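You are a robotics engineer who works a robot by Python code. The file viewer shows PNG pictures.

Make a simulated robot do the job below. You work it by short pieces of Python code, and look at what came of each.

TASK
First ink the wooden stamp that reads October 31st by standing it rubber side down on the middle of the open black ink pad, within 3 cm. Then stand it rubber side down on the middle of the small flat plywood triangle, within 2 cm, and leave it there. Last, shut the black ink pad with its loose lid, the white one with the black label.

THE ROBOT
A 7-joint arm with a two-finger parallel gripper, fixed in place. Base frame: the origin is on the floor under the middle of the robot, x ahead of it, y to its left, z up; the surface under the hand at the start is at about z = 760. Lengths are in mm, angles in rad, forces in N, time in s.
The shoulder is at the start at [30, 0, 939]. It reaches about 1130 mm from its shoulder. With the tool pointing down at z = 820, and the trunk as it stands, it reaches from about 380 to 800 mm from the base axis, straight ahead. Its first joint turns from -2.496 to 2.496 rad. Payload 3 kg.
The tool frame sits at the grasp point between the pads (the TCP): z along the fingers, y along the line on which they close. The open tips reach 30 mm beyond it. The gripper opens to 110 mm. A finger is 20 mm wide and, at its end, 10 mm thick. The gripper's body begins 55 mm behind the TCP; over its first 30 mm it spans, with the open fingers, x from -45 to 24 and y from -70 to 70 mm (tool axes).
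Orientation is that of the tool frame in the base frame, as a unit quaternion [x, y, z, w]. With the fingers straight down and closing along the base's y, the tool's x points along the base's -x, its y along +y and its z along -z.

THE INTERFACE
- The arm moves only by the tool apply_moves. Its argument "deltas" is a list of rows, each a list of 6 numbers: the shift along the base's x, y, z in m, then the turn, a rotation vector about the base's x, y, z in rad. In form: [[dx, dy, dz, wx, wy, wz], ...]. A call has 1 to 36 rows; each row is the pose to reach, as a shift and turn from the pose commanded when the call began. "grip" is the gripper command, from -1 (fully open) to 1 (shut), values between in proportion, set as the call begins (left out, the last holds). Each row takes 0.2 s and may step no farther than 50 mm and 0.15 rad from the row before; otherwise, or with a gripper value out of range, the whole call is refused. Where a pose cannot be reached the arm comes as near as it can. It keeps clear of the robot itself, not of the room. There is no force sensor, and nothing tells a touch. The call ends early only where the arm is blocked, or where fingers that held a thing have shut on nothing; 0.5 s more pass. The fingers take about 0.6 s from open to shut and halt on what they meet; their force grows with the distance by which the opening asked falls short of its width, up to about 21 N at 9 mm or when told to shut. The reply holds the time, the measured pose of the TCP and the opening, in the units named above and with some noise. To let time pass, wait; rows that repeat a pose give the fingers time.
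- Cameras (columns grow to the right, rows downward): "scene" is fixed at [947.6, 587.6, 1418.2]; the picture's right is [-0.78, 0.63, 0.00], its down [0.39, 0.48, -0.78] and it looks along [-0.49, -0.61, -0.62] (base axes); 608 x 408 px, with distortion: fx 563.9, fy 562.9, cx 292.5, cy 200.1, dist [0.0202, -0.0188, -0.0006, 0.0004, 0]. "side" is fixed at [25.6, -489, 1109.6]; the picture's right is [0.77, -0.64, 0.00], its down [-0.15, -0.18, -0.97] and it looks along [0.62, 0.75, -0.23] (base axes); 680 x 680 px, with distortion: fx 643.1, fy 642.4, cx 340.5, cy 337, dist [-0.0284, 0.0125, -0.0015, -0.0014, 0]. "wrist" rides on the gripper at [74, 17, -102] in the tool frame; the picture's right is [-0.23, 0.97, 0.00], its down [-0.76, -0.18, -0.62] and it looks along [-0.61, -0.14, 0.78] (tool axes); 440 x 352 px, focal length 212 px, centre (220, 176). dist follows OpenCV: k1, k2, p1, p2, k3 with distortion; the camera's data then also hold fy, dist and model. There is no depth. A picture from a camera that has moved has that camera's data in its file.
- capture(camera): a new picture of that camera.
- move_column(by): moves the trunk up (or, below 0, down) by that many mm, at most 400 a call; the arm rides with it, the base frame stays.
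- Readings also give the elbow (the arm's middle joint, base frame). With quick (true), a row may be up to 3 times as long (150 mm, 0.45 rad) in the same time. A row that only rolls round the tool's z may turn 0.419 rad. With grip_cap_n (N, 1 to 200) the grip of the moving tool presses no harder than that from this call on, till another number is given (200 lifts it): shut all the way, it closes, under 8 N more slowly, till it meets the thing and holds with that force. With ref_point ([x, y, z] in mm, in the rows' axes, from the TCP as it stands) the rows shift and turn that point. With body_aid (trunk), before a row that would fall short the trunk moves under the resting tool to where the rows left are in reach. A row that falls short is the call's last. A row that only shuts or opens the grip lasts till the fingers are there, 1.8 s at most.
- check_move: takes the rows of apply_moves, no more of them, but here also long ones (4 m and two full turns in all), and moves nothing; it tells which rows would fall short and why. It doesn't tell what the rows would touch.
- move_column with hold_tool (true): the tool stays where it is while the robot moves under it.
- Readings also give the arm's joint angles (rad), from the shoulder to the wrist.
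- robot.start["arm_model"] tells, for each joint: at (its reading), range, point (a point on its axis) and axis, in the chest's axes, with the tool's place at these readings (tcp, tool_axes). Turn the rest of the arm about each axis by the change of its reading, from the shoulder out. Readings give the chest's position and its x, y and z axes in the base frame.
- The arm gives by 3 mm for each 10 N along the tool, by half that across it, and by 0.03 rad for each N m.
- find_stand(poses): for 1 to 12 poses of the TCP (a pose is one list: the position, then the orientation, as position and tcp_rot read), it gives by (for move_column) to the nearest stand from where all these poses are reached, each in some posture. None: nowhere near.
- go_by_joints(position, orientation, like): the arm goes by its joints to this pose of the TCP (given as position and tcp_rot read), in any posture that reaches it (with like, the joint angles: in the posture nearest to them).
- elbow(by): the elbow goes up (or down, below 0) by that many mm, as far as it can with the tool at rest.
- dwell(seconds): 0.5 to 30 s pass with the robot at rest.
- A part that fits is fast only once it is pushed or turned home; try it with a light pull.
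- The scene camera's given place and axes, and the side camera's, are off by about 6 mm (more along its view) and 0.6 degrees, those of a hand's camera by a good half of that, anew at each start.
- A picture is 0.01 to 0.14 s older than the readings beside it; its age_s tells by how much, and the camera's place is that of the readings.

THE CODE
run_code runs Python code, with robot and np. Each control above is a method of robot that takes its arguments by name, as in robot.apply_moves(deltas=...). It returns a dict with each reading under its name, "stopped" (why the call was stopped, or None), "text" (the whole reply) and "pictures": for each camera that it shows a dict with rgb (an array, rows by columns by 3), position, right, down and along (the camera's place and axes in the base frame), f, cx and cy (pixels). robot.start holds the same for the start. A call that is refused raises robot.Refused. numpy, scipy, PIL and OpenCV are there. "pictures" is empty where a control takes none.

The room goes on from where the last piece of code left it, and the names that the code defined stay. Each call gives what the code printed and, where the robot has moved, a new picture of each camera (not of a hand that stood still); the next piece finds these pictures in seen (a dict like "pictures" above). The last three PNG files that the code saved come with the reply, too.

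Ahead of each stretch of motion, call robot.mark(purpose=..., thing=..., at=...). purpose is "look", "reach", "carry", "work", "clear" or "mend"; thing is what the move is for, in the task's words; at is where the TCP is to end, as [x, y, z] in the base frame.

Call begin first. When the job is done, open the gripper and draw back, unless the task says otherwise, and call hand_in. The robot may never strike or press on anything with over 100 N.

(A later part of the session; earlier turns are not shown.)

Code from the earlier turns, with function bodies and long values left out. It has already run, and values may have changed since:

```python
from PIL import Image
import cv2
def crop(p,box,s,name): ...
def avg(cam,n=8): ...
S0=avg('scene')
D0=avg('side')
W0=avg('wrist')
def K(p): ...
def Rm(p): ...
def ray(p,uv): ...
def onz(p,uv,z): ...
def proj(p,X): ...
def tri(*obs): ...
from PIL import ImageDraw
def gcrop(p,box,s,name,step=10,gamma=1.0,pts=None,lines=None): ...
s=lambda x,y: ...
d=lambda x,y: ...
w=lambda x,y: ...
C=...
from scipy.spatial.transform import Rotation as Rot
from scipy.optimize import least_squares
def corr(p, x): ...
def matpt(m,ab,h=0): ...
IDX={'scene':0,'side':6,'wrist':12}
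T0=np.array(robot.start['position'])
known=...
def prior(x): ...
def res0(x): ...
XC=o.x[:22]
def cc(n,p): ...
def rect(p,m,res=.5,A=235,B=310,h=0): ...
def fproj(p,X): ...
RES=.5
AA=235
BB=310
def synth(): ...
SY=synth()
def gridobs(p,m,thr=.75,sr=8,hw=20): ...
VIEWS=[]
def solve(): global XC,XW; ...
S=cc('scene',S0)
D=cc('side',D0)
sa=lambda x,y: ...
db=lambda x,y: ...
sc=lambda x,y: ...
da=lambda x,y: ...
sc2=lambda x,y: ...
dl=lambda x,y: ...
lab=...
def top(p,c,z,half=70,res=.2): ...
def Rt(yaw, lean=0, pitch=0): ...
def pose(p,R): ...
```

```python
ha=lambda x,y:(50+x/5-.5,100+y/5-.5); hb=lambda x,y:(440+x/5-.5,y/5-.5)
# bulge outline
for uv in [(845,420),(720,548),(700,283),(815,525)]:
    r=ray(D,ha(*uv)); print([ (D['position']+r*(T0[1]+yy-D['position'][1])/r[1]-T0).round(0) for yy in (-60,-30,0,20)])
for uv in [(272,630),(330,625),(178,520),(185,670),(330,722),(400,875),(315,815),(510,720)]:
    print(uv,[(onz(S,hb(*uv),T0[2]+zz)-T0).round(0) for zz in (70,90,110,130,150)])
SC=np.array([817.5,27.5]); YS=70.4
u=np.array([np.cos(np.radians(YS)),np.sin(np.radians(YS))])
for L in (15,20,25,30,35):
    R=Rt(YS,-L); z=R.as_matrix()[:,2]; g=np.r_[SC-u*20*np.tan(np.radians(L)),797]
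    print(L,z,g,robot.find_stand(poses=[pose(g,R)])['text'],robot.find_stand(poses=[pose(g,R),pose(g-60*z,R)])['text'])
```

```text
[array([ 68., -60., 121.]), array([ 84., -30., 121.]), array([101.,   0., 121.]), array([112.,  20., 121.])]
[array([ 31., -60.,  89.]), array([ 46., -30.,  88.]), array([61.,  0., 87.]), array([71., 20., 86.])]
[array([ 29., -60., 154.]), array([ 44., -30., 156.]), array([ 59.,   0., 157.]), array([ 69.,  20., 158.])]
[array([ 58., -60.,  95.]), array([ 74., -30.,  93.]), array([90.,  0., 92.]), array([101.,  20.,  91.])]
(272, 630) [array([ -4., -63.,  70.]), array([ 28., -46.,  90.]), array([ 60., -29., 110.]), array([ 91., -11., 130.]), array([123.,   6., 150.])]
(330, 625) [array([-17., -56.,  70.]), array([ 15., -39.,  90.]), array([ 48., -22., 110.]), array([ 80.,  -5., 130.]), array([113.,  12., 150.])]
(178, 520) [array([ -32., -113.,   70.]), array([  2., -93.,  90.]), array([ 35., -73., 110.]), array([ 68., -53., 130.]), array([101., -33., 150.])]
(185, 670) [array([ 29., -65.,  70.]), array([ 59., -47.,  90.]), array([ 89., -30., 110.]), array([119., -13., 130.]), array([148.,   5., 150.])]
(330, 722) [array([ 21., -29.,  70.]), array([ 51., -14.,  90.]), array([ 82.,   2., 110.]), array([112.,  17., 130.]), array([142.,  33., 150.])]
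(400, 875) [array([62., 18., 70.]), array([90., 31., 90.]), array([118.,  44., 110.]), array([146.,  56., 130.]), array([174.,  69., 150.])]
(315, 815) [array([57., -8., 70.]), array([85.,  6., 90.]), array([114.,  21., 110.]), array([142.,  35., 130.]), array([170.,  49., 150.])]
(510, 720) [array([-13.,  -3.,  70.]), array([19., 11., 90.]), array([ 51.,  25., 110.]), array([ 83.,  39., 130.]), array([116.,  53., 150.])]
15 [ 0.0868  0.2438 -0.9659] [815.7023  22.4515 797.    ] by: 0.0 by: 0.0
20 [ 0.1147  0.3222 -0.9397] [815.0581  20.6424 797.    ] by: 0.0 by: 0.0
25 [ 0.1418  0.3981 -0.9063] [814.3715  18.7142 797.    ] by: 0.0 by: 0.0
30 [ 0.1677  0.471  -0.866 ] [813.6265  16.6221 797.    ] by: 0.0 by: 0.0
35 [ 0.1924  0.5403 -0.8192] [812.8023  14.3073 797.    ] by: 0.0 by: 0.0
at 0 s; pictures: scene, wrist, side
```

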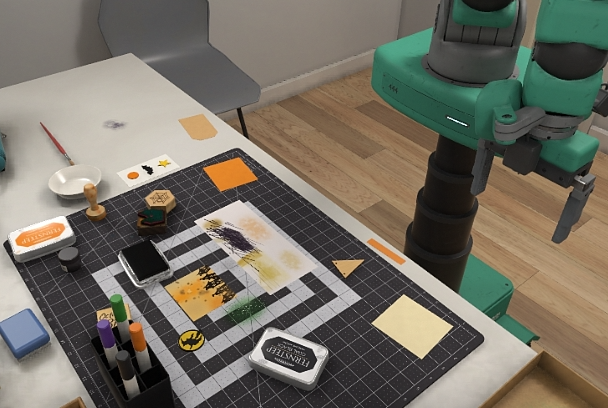

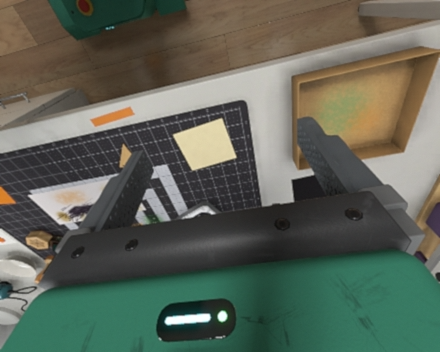

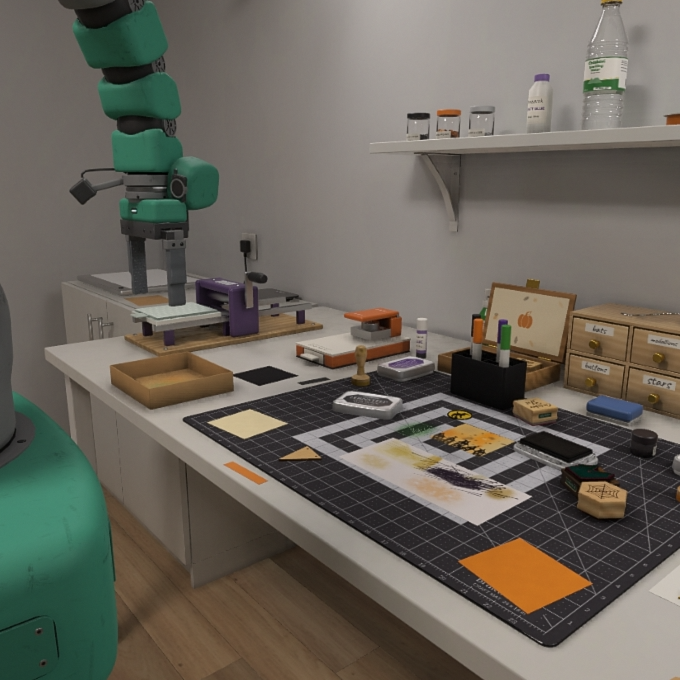

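```python
from scipy.spatial.transform import Slerp
CMD=[T0.copy(),Rot.from_quat(robot.start['tcp_rot'])]
def G(wd): return float(np.clip(1-2*wd/110,-1,1))
def torows(ps): return [[float(v) for v in np.r_[(np.array(p)-CMD[0])/1000,(R*CMD[1].inv()).as_rotvec()]] for p,R in ps]
def path(wps,R1=None,vmax=40,blend=40,rspan=(0,1),nmin=3,wmax=.12):
    # polyline with rounded corners, eased timing; the turn is spread over rspan of the length
    P=[CMD[0]]+[np.array(w,float) for w in wps]; pts=[P[0]]
    for i in range(1,len(P)-1):
        a,b,c=P[i-1:i+2]; la=np.linalg.norm(a-b); lc=np.linalg.norm(c-b)
        A=b+(a-b)/la*min(blend,la*.5); Cc=b+(c-b)/lc*min(blend,lc*.5)
        for t in np.linspace(0,1,20): pts.append((1-t)**2*A+2*t*(1-t)*b+t*t*Cc)
    pts.append(P[-1]); pts=np.array(pts); sl=np.r_[0,np.cumsum(np.linalg.norm(np.diff(pts,axis=0),axis=1))]
    R1=CMD[1] if R1 is None else R1; sp=Slerp([0,1],Rot.concatenate([CMD[1],R1]))
    for n in range(nmin,37):
        t=(np.arange(n)+.5)/n; v=np.minimum(1,np.minimum(t,1-t)/.3); f=np.cumsum(v)/v.sum()
        pp=np.c_[[np.interp(f*sl[-1],sl,pts[:,k]) for k in range(3)]].T
        fr=np.clip((f-rspan[0])/(rspan[1]-rspan[0]),0,1)
        if np.diff(np.r_[0,f]).max()*sl[-1]<=vmax and np.diff(np.r_[0,fr]).max()*(R1*CMD[1].inv()).magnitude()<=wmax: break
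    return [(pp[i],sp(fr[i])) for i in range(n)]
def go(ps,**kw):
    global last
    last=robot.apply_moves(deltas=torows(ps),**kw); CMD[0]=np.array(ps[-1][0],float); CMD[1]=ps[-1][1]
    print(last['text']); print('stopped',last['stopped'],'err',(np.array(last['position'])-CMD[0]).round(1),np.degrees((Rot.from_quat(last['tcp_rot'])*CMD[1].inv()).as_rotvec()).round(2)); return last
LN=25
def stpose(c,yaw,dz):
    u=np.array([np.cos(np.radians(yaw)),np.sin(np.radians(yaw))]); return np.r_[np.array(c)-u*9.3,797+dz],Rt(yaw,-LN)
PC=np.array([723.4,-67.1]); TC=np.array([469.8,139.5])
g,Rg=stpose(SC,YS,0); zg=Rg.as_matrix()[:,2]
pre=g-65*zg
p1=path([pre-50*zg+[-25,0,0],pre],Rg,vmax=45,blend=80,rspan=(0,.95)); print(len(p1))
print(robot.check_move(deltas=torows(p1))['text'])
gp,Rp=stpose(PC,85.4,16.4); gt,Rtt=stpose(TC,85.4,3.1)
seq=[(pre,Rg),(g,Rg),(g+[-3,-10,45],Rg),(gp+[0,0,30],Rp),(gp,Rp),(gp+[0,0,40],Rp),(gt+[0,0,40],Rtt),(gt,Rtt),(gt+[0,0,60],Rtt),([655,221,850],Rt(116)),([655,221,794],Rt(116)),([655,221,850],Rt(116)),([723,-67,840],Rt(85.4)),([723,-67,798],Rt(85.4)),([723,-67,900],Rt(85.4))]
print(robot.check_move(deltas=torows(seq))['text'])
```

```text
19
every row is in reach
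every row is in reach
at 0 s; pictures: scene, wrist, side
```

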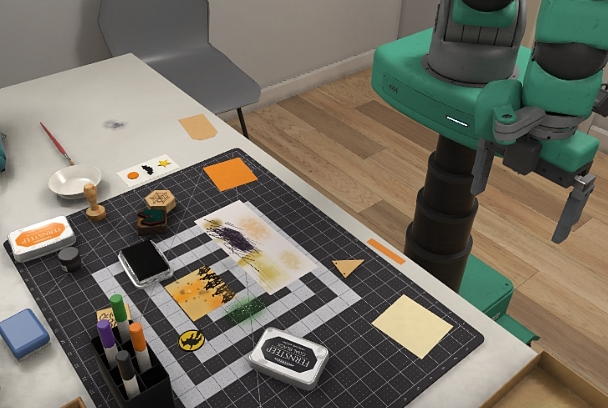

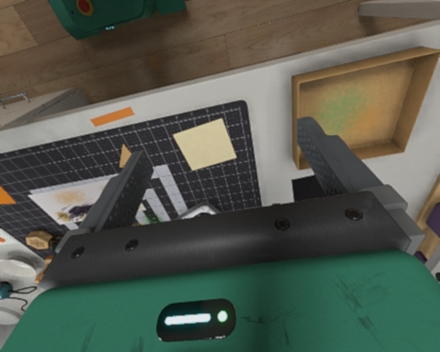

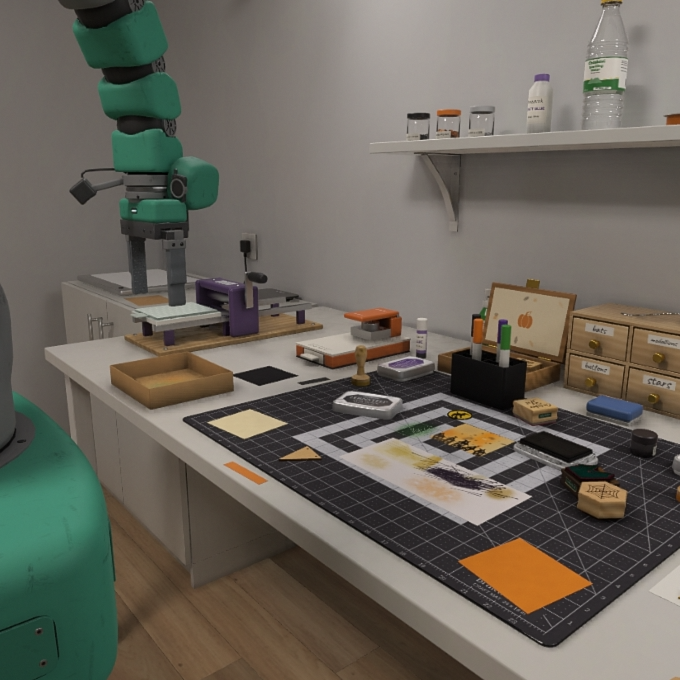

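```python
robot.mark(purpose='reach',thing='wooden stamp that reads October 31st',at=g.tolist())
go(p1,grip=G(70))
S1=avg('scene',4);D1=avg('side',4);W1=avg('wrist',4); L1=last
def tipsof(r):
    R=Rot.from_quat(r['tcp_rot']); h=r['width']/2
    return np.array([np.array(r['position'])+R.apply([sx*10,sy*yy,30]) for sy in(-1,1) for yy in (h,h+10) for sx in (-1,1)])
def box(c,yaw,a,b,z):
    u=np.array([np.cos(np.radians(yaw)),np.sin(np.radians(yaw))]); v=np.array([-u[1],u[0]])
    return np.array([np.r_[np.array(c)[:2]+u*a/2*i+v*b/2*j,z] for i,j in [(1,1),(1,-1),(-1,-1),(-1,1),(1,1)]])
w1=cc('wrist',W1)
gcrop(W1,(0,0,440,352),3,'a.png',20,.8,pts=fproj(w1,tipsof(last)),lines=[fproj(w1,box(SC,YS,48.3,44.4,785.7))])
gcrop(D1,(440,240,640,440),5,'b.png',20,.8,pts=fproj(D,tipsof(last)))
```

```text
time_s: 4.9
position: [804.3, -6.4, 856.1]
tcp_rot: [-0.562, 0.799, 0.123, 0.175]
width: 70.0
joint angles: [-0.187, 0.503, 0.241, 0.03, 0.405, 0.497, -1.553]
elbow: [541.1, -58.3, 1132.5]
joints allow a turn about the tool's z of: [4.538, -1.396]
trunk travel left (down, up): [-317.0, 173.0]
chest position: [0.6, 0.3, 1021.0]
chest axes: [[1.0, -0.0001, -0.0009], [0.0001, 1.0, 0.0], [0.0009, 0.0, 1.0]]
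stopped None err [-0.9  0.7  0.2] [-0.28  0.09 -0.16]
at 5 s; pictures: scene, wrist, side, a.png, b.png
```

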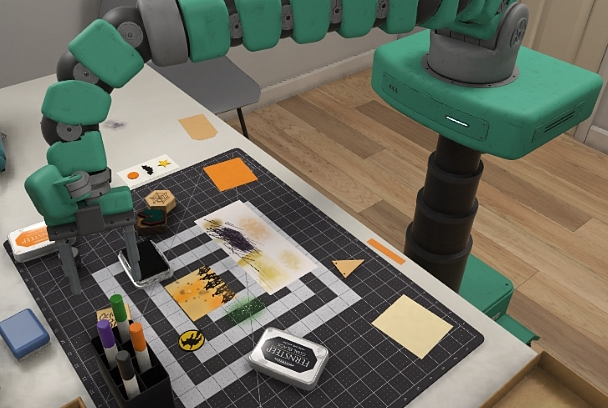

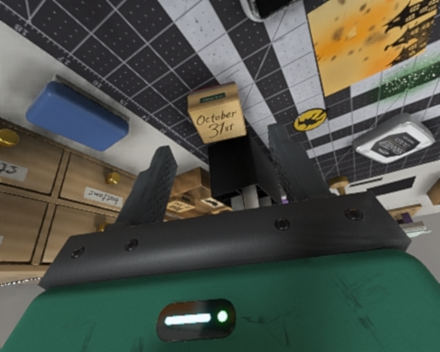

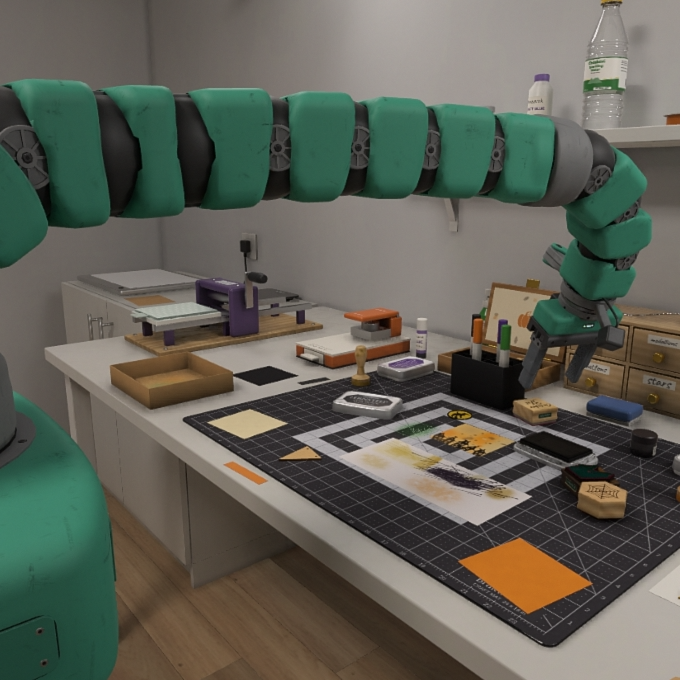

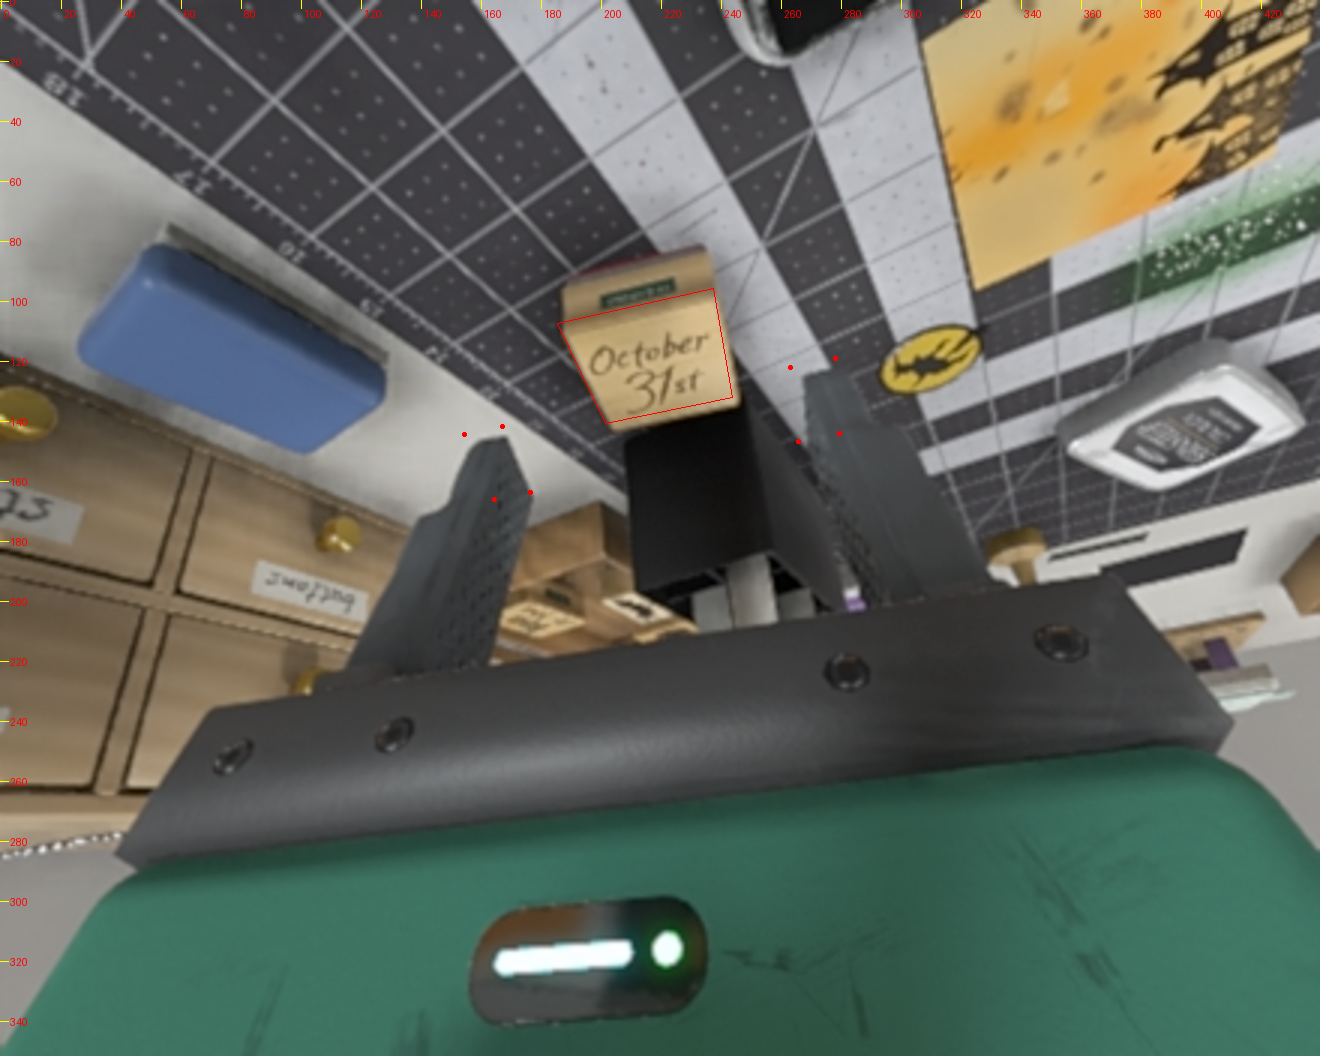

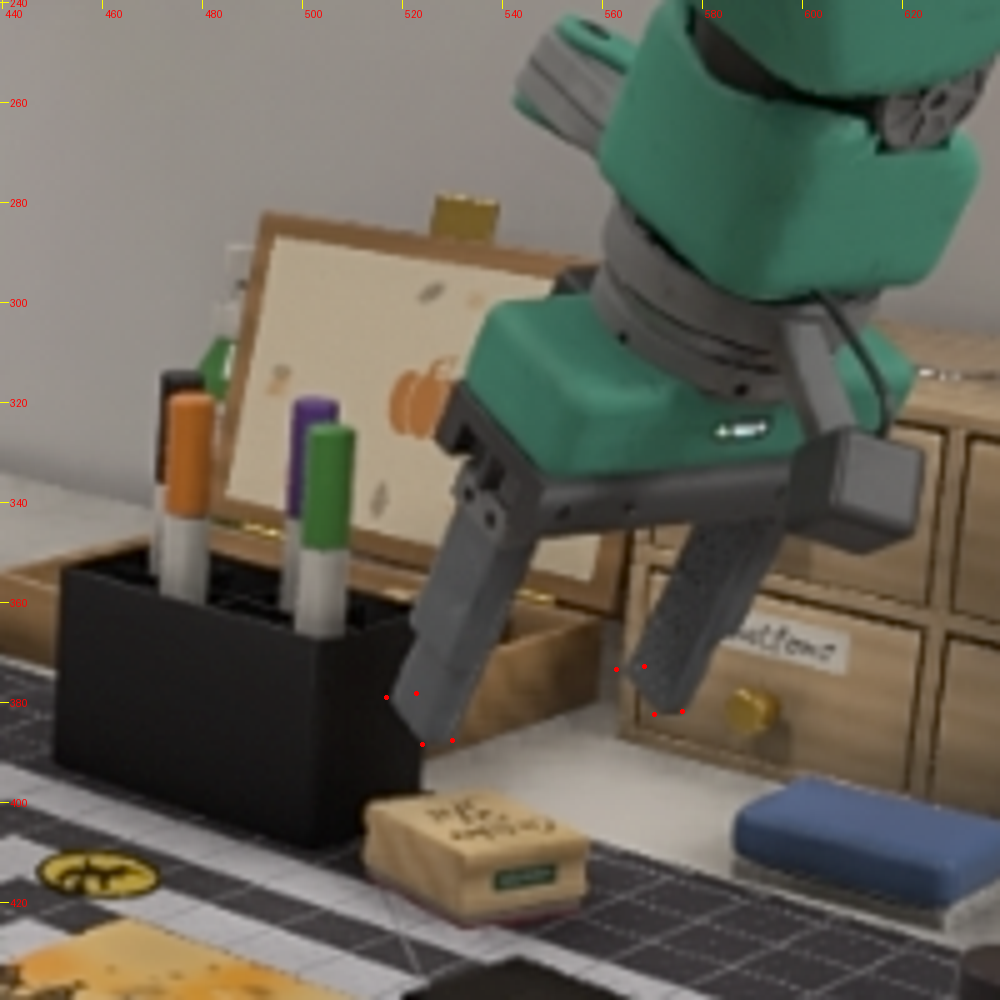

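```python
def rel(p,r):
    R=Rot.from_quat(r['tcp_rot']); return R.inv().apply(np.array(p['position'])-r['position']).round(2),R.inv().apply(Rm(p)).round(4)
print(rel(W0,robot.start)); print(rel(W1,L1)); print(L1['pictures'].keys()); print(seen['wrist']['position'],W1['position'])
if 'wrist' in L1['pictures']: print(rel(L1['pictures']['wrist'],L1))
g1=gridobs(cc('wrist',W1),XC[18:],thr=.7,sr=12); print(len(g1)); VIEWS.append(('wrist',W1,g1)); M0=XC[18:].copy(); solve()
Image.fromarray(rect(cc('wrist',W1),XC[18:])).save('a.png')
S=cc('scene',S0); D=cc('side',D0)
gcrop(S1,(30,200,170,340),7,'b.png',10,.7,pts=fproj(S,tipsof(L1)))
```

```text
(array([  74.6,   16.8, -101.2]), array([[-0.2274,  0.9738,  0.0001],
       [-0.7626, -0.178 , -0.6219],
       [-0.6056, -0.1415,  0.7831]]))
(array([  73.75,   17.44, -102.83]), array([[-0.2223,  0.975 , -0.0018],
       [-0.7617, -0.1748, -0.6239],
       [-0.6086, -0.1373,  0.7815]]))
dict_keys([])
[ 750.7 -104.   918.7] [ 750.7 -104.   918.7]
5
[[ 3.5782  1.0972 -3.0457  0.0031  0.0029  0.0108]
 [-4.3712  1.9047 -0.5763  0.0057  0.0089  0.0048]
 [ 0.6337 -0.5444 -5.8354  0.0013 -0.0045  0.007 ]] [650.4368  51.4166 761.6113   0.0017] sd [0.6801 0.6352 0.5477 0.0021]
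[[ 0.2458  0.0843 -0.1886  0.0012 -0.0022  0.0008]
 [-0.3328 -0.1773 -0.1203 -0.0013  0.0015  0.0003]]
scene 92 [ 0. -0.] [0.09 0.06]
side 97 [-0.  0.] [0.1  0.05]
wrist 54 [0.71 0.38] [0.23 0.13]
wrist 5 [-0.95 -0.7 ] [0.15 0.05]
[ 0.3  0.4  0.4  0.3 -1.1 -0.3  0.5 -0.2  0.4 -0.3 -0.5 -0.1  0.  -0.1  1.6 -0.2  2.1 -0.4 -1.3  0.3 -0.8  0.9]
at 5 s; pictures: a.png, b.png
```

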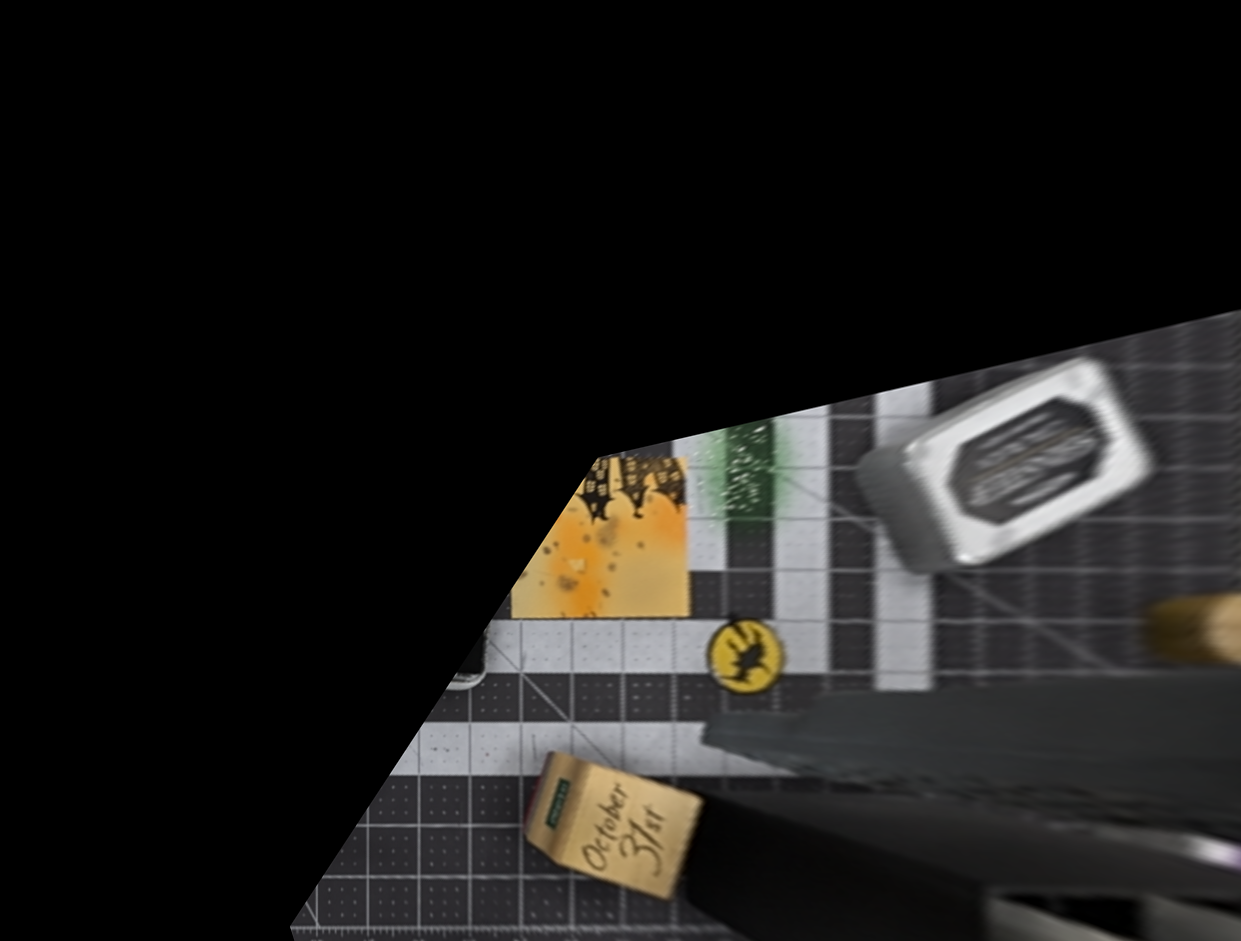

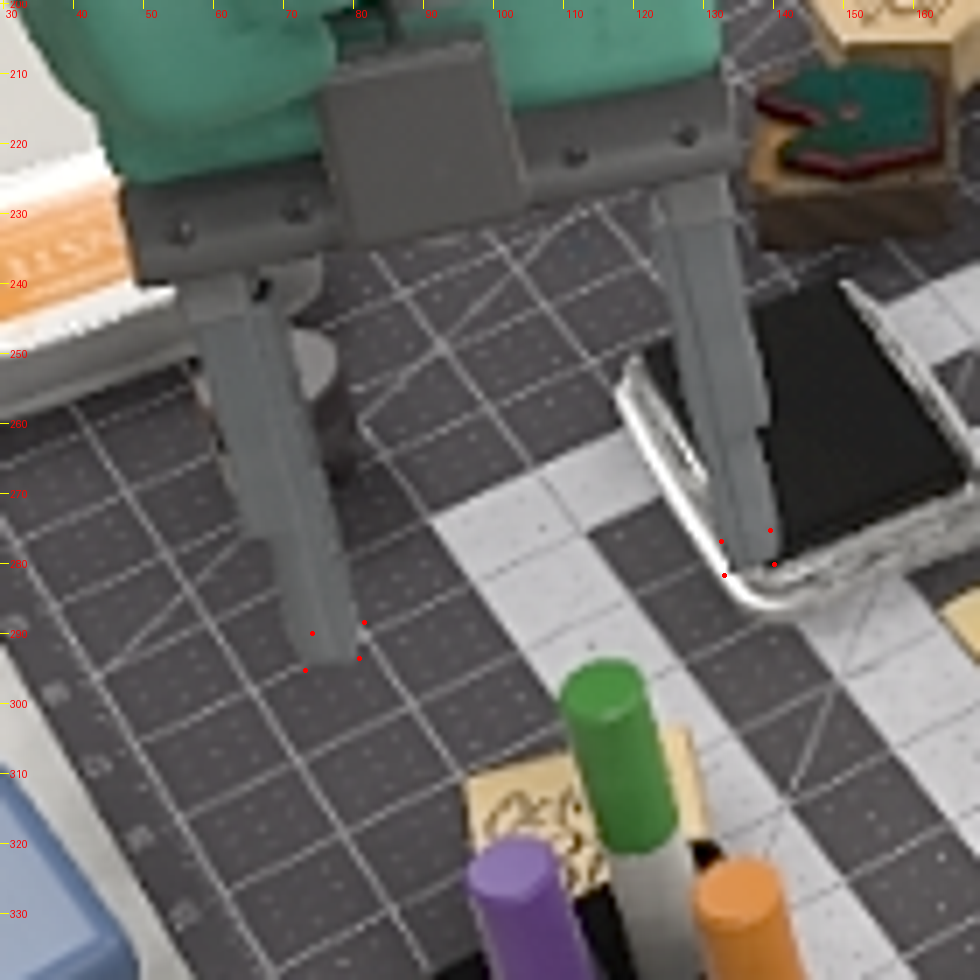

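```python
def tomat(c,m): 
    a=-m[3]; v=np.array(c)[:2]-m[:2]; return np.array([np.cos(a)*v[0]-np.sin(a)*v[1],np.sin(a)*v[0]+np.cos(a)*v[1]])
SCm,PCm,TCm=[tomat(c,M0) for c in (SC,PC,TC)]
w1=corr(cc('wrist',W1),XW[1])
q=np.array([onz(w1,w(*c),786) for c in [(561,333),(719,297),(741,404),(614,432)]]); print(q,q.mean(0),matpt(XC[18:],SCm))
SC=matpt(XC[18:],SCm)[0,:2]+[-.3,.2]; YS=70.6
g,Rg=stpose(SC,YS,0); print(g)
robot.mark(purpose='reach',thing='wooden stamp that reads October 31st',at=g.tolist())
go(path([g],Rg,vmax=16))
```

```text
[[832.0197  -1.1743 786.    ]
 [788.874   13.7881 786.    ]
 [803.7165  60.6574 786.    ]
 [847.1706  46.9824 786.    ]] [817.9452  30.0634 786.    ] [[818.9379  30.3726 761.6113]]
[815.5488  21.8007 797.    ]
time_s: 6.6
position: [813.3, 21.0, 799.7]
tcp_rot: [-0.563, 0.798, 0.123, 0.175]
width: 70.0
joint angles: [-0.171, 0.55, 0.202, 0.005, 0.466, 0.482, -1.513]
elbow: [550.7, -39.7, 1085.0]
joints allow a turn about the tool's z of: [4.363, -1.571]
trunk travel left (down, up): [-317.0, 173.0]
chest position: [0.6, 0.3, 1021.0]
chest axes: [[1.0, -0.0001, -0.0008], [0.0001, 1.0, 0.0], [0.0008, 0.0, 1.0]]
stopped None err [-2.2 -0.8  2.7] [-0.29  0.06 -0.2 ]
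at 7 s; pictures: scene, wrist, side
```

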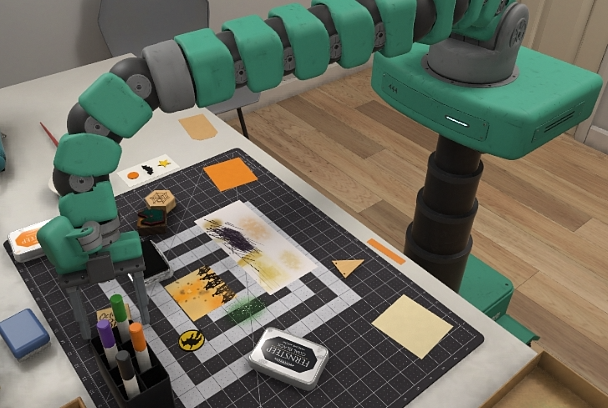

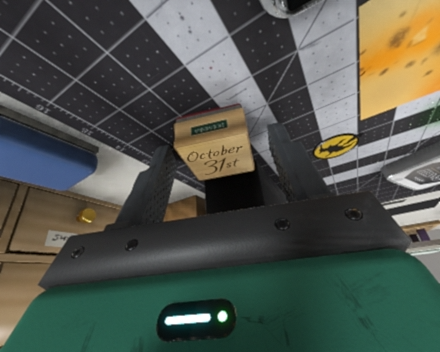

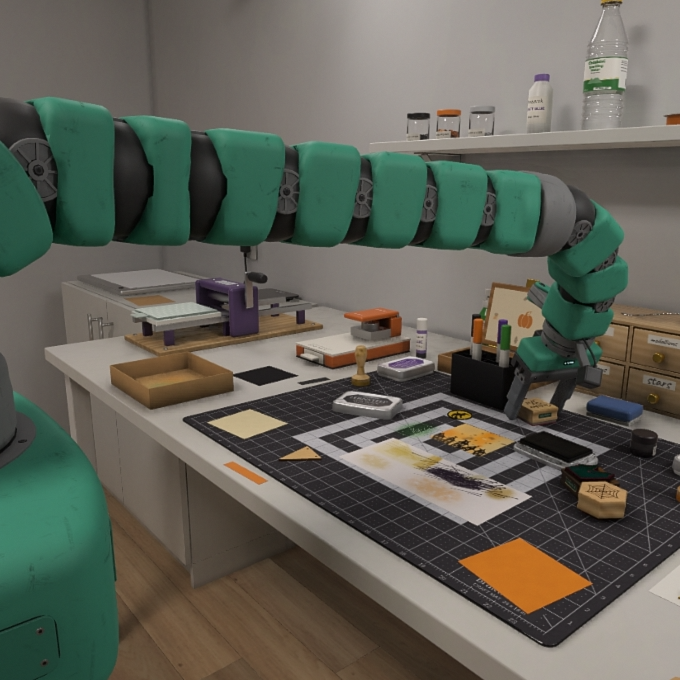

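```python
cp,cR=rel(W0,robot.start)
def tcp_from(p):
    R=Rm(p).T@cR; R=Rot.from_matrix(R); return np.array(p['position'])-R.apply(cp),R
def show(p):
    t,R=tcp_from(p); print('tcp',t.round(2),'err',(t-CMD[0]).round(2),np.degrees((R*CMD[1].inv()).as_rotvec()).round(2))
W2=avg('wrist',3); show(seen['wrist']); show(W2); print(tcp_from(W1)[0],pre)
D2=avg('side',3)
gcrop(D2,(470,290,620,440),6,'b.png',20,.8,pts=fproj(D,tipsof(last)))
w2=cc('wrist',W2)
gcrop(W2,(100,60,340,240),4,'a.png',20,.8,pts=fproj(w2,tipsof(last)),lines=[fproj(w2,box(SC,YS,48.3,44.4,786))])
```

```text
tcp [815.06  22.57 802.06] err [-0.49  0.77  5.06] [ 0.02 -0.02 -0.19]
tcp [815.06  22.57 802.06] err [-0.49  0.77  5.06] [ 0.02 -0.02 -0.19]
[803.3284  -5.6698 858.2826] [805.1654  -7.1396 855.91  ]
at 7 s; pictures: b.png, a.png
```

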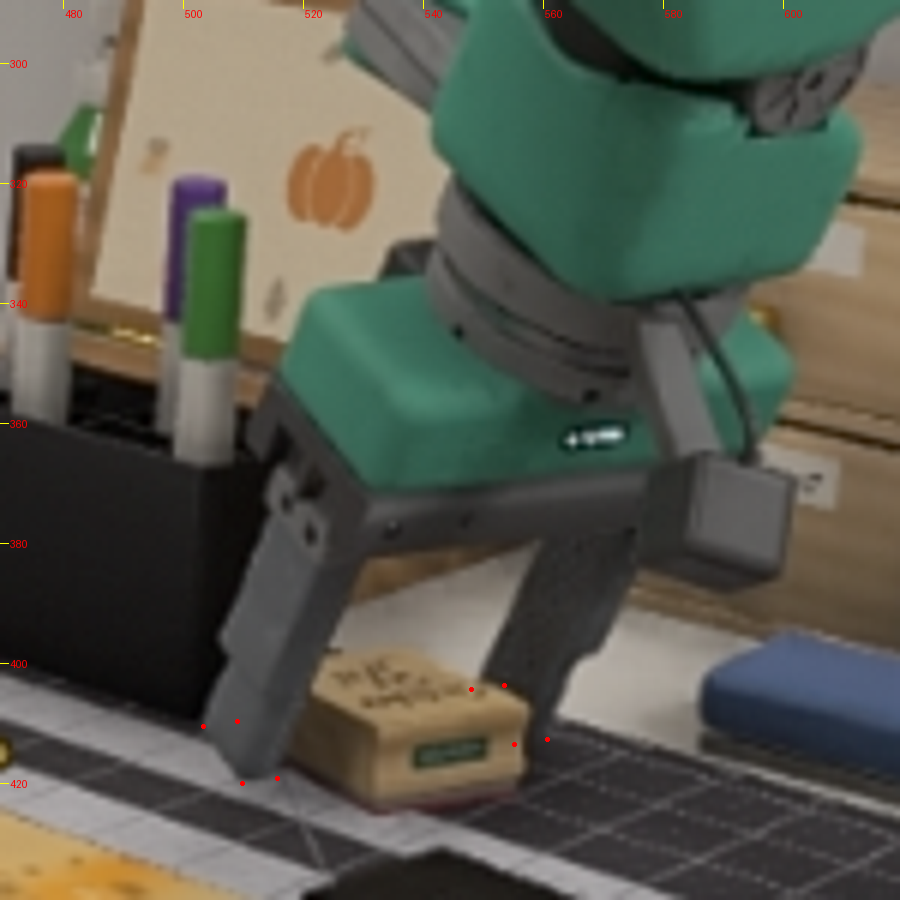

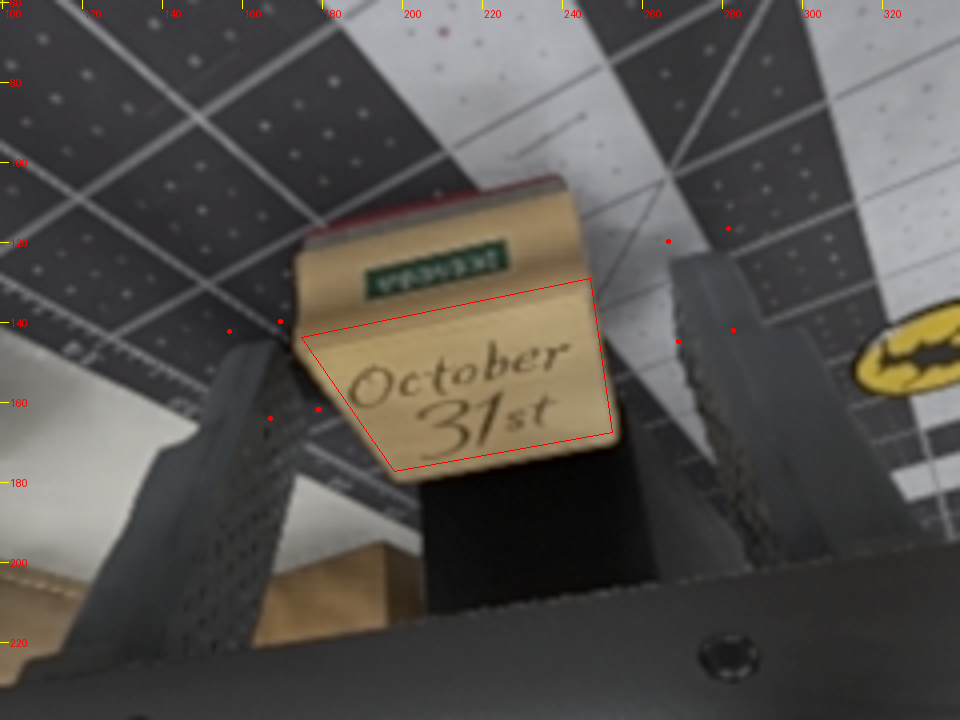

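```python
cp=np.array([74,17.2,-102.])
ERR=[np.array(L1['position'])-pre,tcp_from(W1)[0]-pre,np.array(last['position'])-CMD[0],tcp_from(W2)[0]-CMD[0]]
go([(CMD[0],CMD[1])],grip=1.0); ERR.append(np.array(last['position'])-CMD[0])
W3=avg('wrist',3); show(W3); ERR.append(tcp_from(W3)[0]-CMD[0]); print(np.array(ERR),np.mean(ERR,0))
```

```text
time_s: 7.8
position: [813.1, 20.8, 799.7]
tcp_rot: [-0.563, 0.798, 0.124, 0.176]
width: 44.4
joint angles: [-0.169, 0.55, 0.202, 0.003, 0.468, 0.482, -1.513]
elbow: [553.5, -40.1, 1082.0]
joints allow a turn about the tool's z of: [4.363, -1.571]
trunk travel left (down, up): [-317.0, 173.0]
chest position: [0.5, 0.3, 1021.0]
chest axes: [[1.0, 0.0, -0.0008], [0.0, 1.0, 0.0], [0.0008, 0.0, 1.0]]
stopped None err [-2.4 -1.   2.7] [-0.13  0.03 -0.2 ]
tcp [815.2   21.96 801.09] err [-0.35  0.15  4.09] [ 0.13  0.07 -0.21]
[[-0.8654  0.7396  0.19  ]
 [-1.528   1.1402  1.3949]
 [-2.2488 -0.8007  2.7   ]
 [-0.177   0.445   4.0801]
 [-2.4488 -1.0007  2.7   ]
 [-0.3517  0.1547  4.0913]] [-1.2699  0.113   2.5261]
at 8 s; pictures: scene, wrist, side
```

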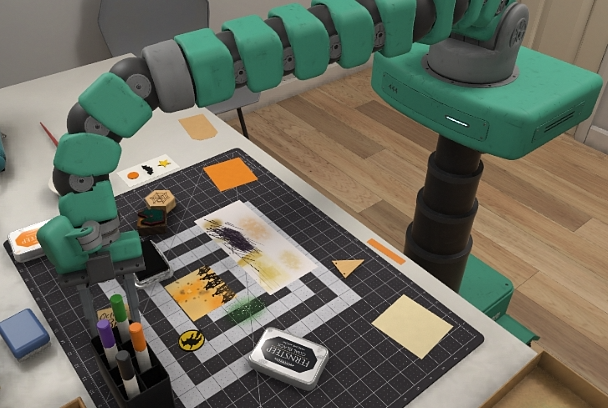

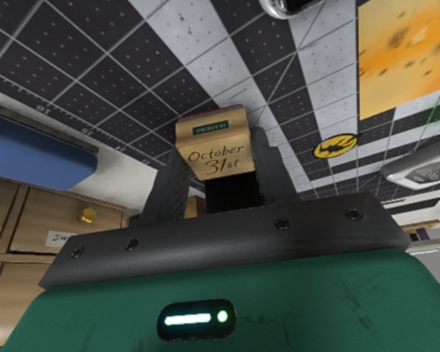

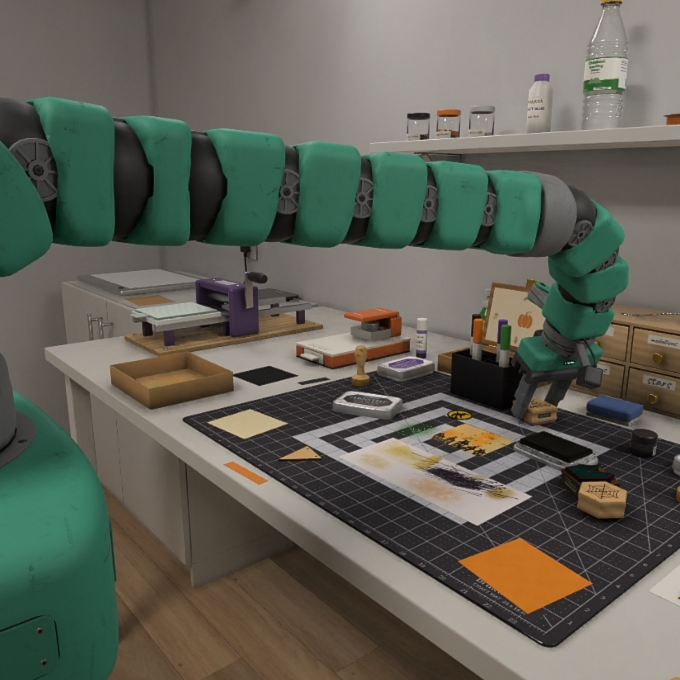

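```python
PC=matpt(XC[18:],PCm)[0,:2]; TC=matpt(XC[18:],TCm)[0,:2]; print(PC,TC)
gp,Rp=stpose(PC+[.8,0],85.7,16.2)
robot.mark(purpose='carry',thing='October 31st stamp onto the open black ink pad',at=gp.tolist())
ps=path([g+[-4,-12,50],gp+[0,0,36],gp],Rp,vmax=24,blend=35,rspan=(.15,.8)); print(len(ps))
go(ps)
W4=avg('wrist',3); show(W4); D4=avg('side',3); S4=avg('scene',3)
gcrop(D4,(490,370,620,490),8,'a.png',20,.7)
gcrop(S4,(90,200,200,300),8,'b.png',20,.7)
gcrop(W4,(60,0,380,240),4,'c.png',20,.7)
```

```text
[725.383  -64.7665] [470.6002 140.3731]
12
time_s: 10.5
position: [724.2, -74.8, 815.9]
tcp_rot: [-0.663, 0.717, 0.148, 0.158]
width: 44.4
joint angles: [-0.148, 0.464, 0.3, 0.117, 0.307, 0.475, -2.004]
elbow: [517.4, -111.2, 1148.9]
joints allow a turn about the tool's z of: [4.887, -1.047]
trunk travel left (down, up): [-317.0, 173.0]
chest position: [0.4, 0.1, 1022.7]
chest axes: [[1.0, 0.0, -0.0006], [0.0, 1.0, 0.0], [0.0006, 0.0, 1.0]]
stopped None err [-1.3 -0.8  2.7] [ 0.01  0.16 -0.15]
tcp [723.47 -75.47 816.18] err [-2.02 -1.43  2.98] [ 0.02  0.18 -0.13]
at 11 s; pictures: scene, wrist, side, a.png, b.png, c.png
```

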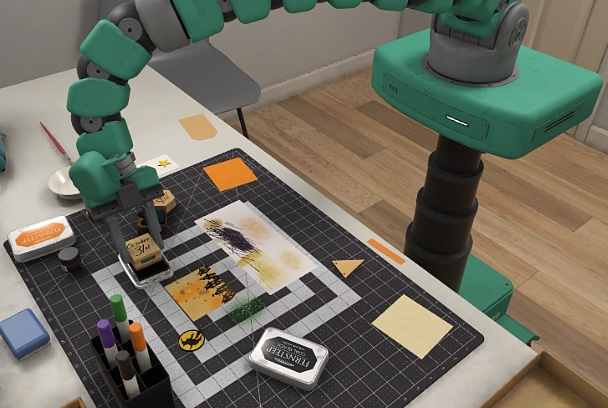

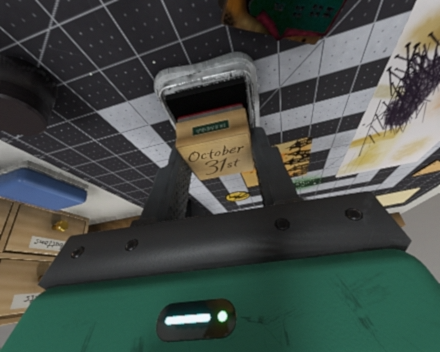

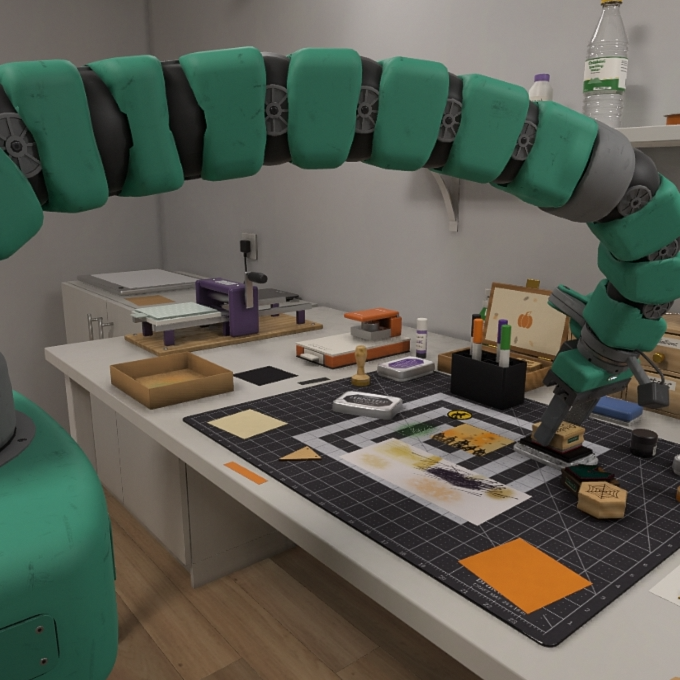

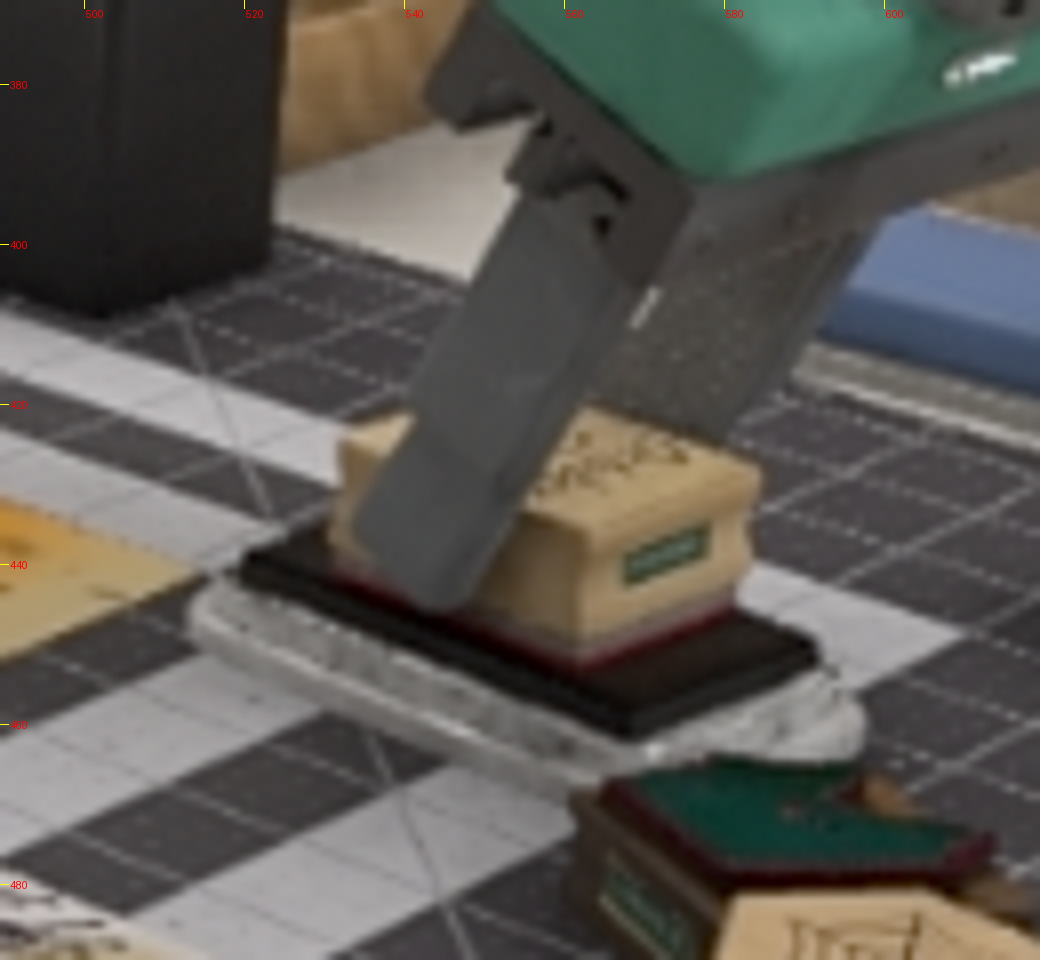

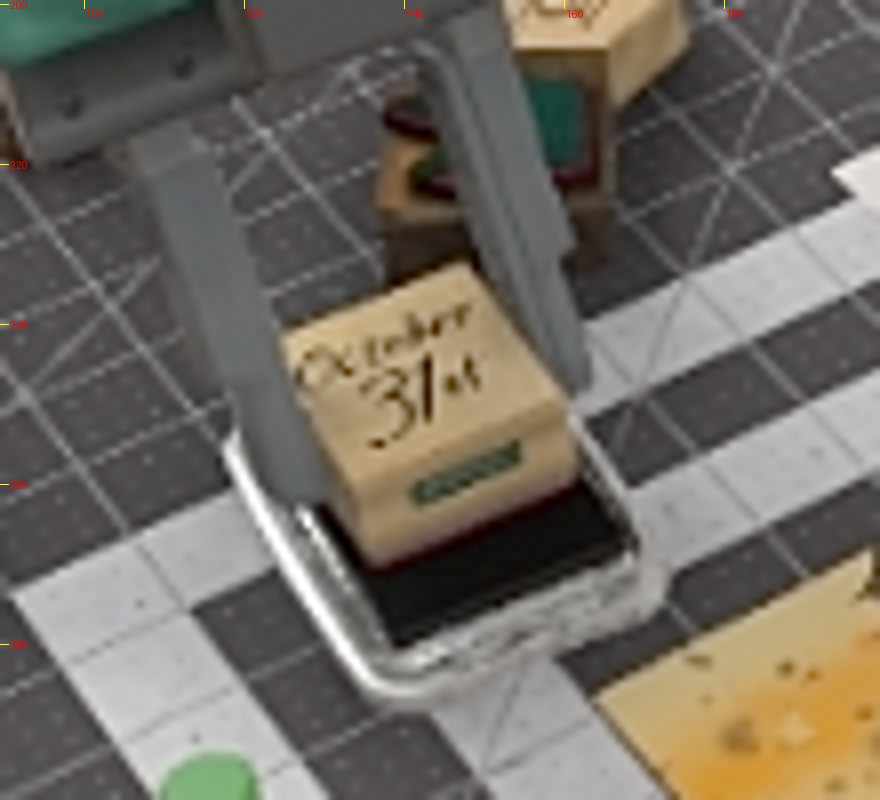

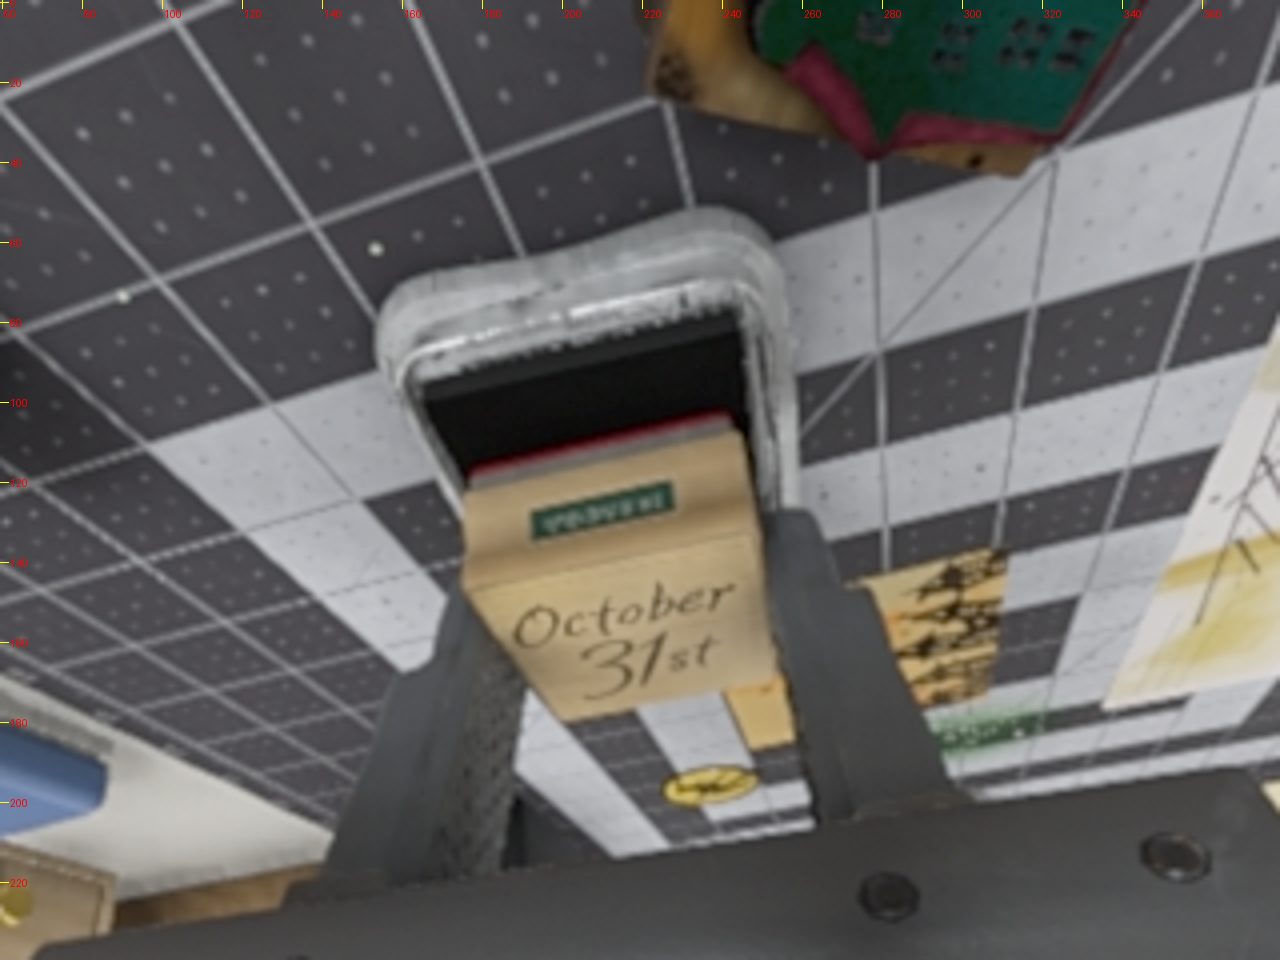

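```python
robot.mark(purpose='work',thing='ink the October 31st stamp by standing it on the black ink pad',at=gp.tolist())
go([(CMD[0],CMD[1])],grip=G(66))
r=robot.dwell(seconds=1.0); print(r['text'])
W5=avg('wrist',3); show(W5); D5=avg('side',3); S5=avg('scene',3)
gcrop(D5,(490,370,620,490),8,'a.png',20,.7)
gcrop(S5,(90,200,200,300),8,'b.png',20,.7)
gcrop(W5,(60,0,380,240),4,'c.png',20,.7)
```

```text
time_s: 11.1
position: [724.0, -76.0, 815.8]
tcp_rot: [-0.664, 0.716, 0.148, 0.156]
width: 66.4
joint angles: [-0.148, 0.466, 0.3, 0.115, 0.309, 0.476, -2.002]
elbow: [514.5, -111.5, 1148.5]
joints allow a turn about the tool's z of: [4.887, -1.047]
trunk travel left (down, up): [-317.0, 173.0]
chest position: [0.6, 0.1, 1022.6]
chest axes: [[1.0, 0.0, -0.0008], [0.0, 1.0, 0.0], [0.0008, 0.0, 1.0]]
stopped None err [-1.5 -2.   2.6] [-0.14  0.28  0.04]
time_s: 12.1
position: [724.2, -76.0, 816.1]
tcp_rot: [-0.664, 0.716, 0.148, 0.156]
width: 66.4
joint angles: [-0.148, 0.466, 0.3, 0.115, 0.309, 0.476, -2.002]
elbow: [515.4, -108.8, 1148.5]
trunk travel left (down, up): [-317.0, 173.0]
chest position: [0.6, 0.1, 1022.6]
chest axes: [[1.0, 0.0, -0.0008], [0.0, 1.0, 0.0], [0.0008, 0.0, 1.0]]
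tcp [724.65 -76.54 815.92] err [-0.83 -2.5   2.72] [ 0.1   0.23 -0.05]
at 12 s; pictures: scene, wrist, side, a.png, b.png, c.png
```

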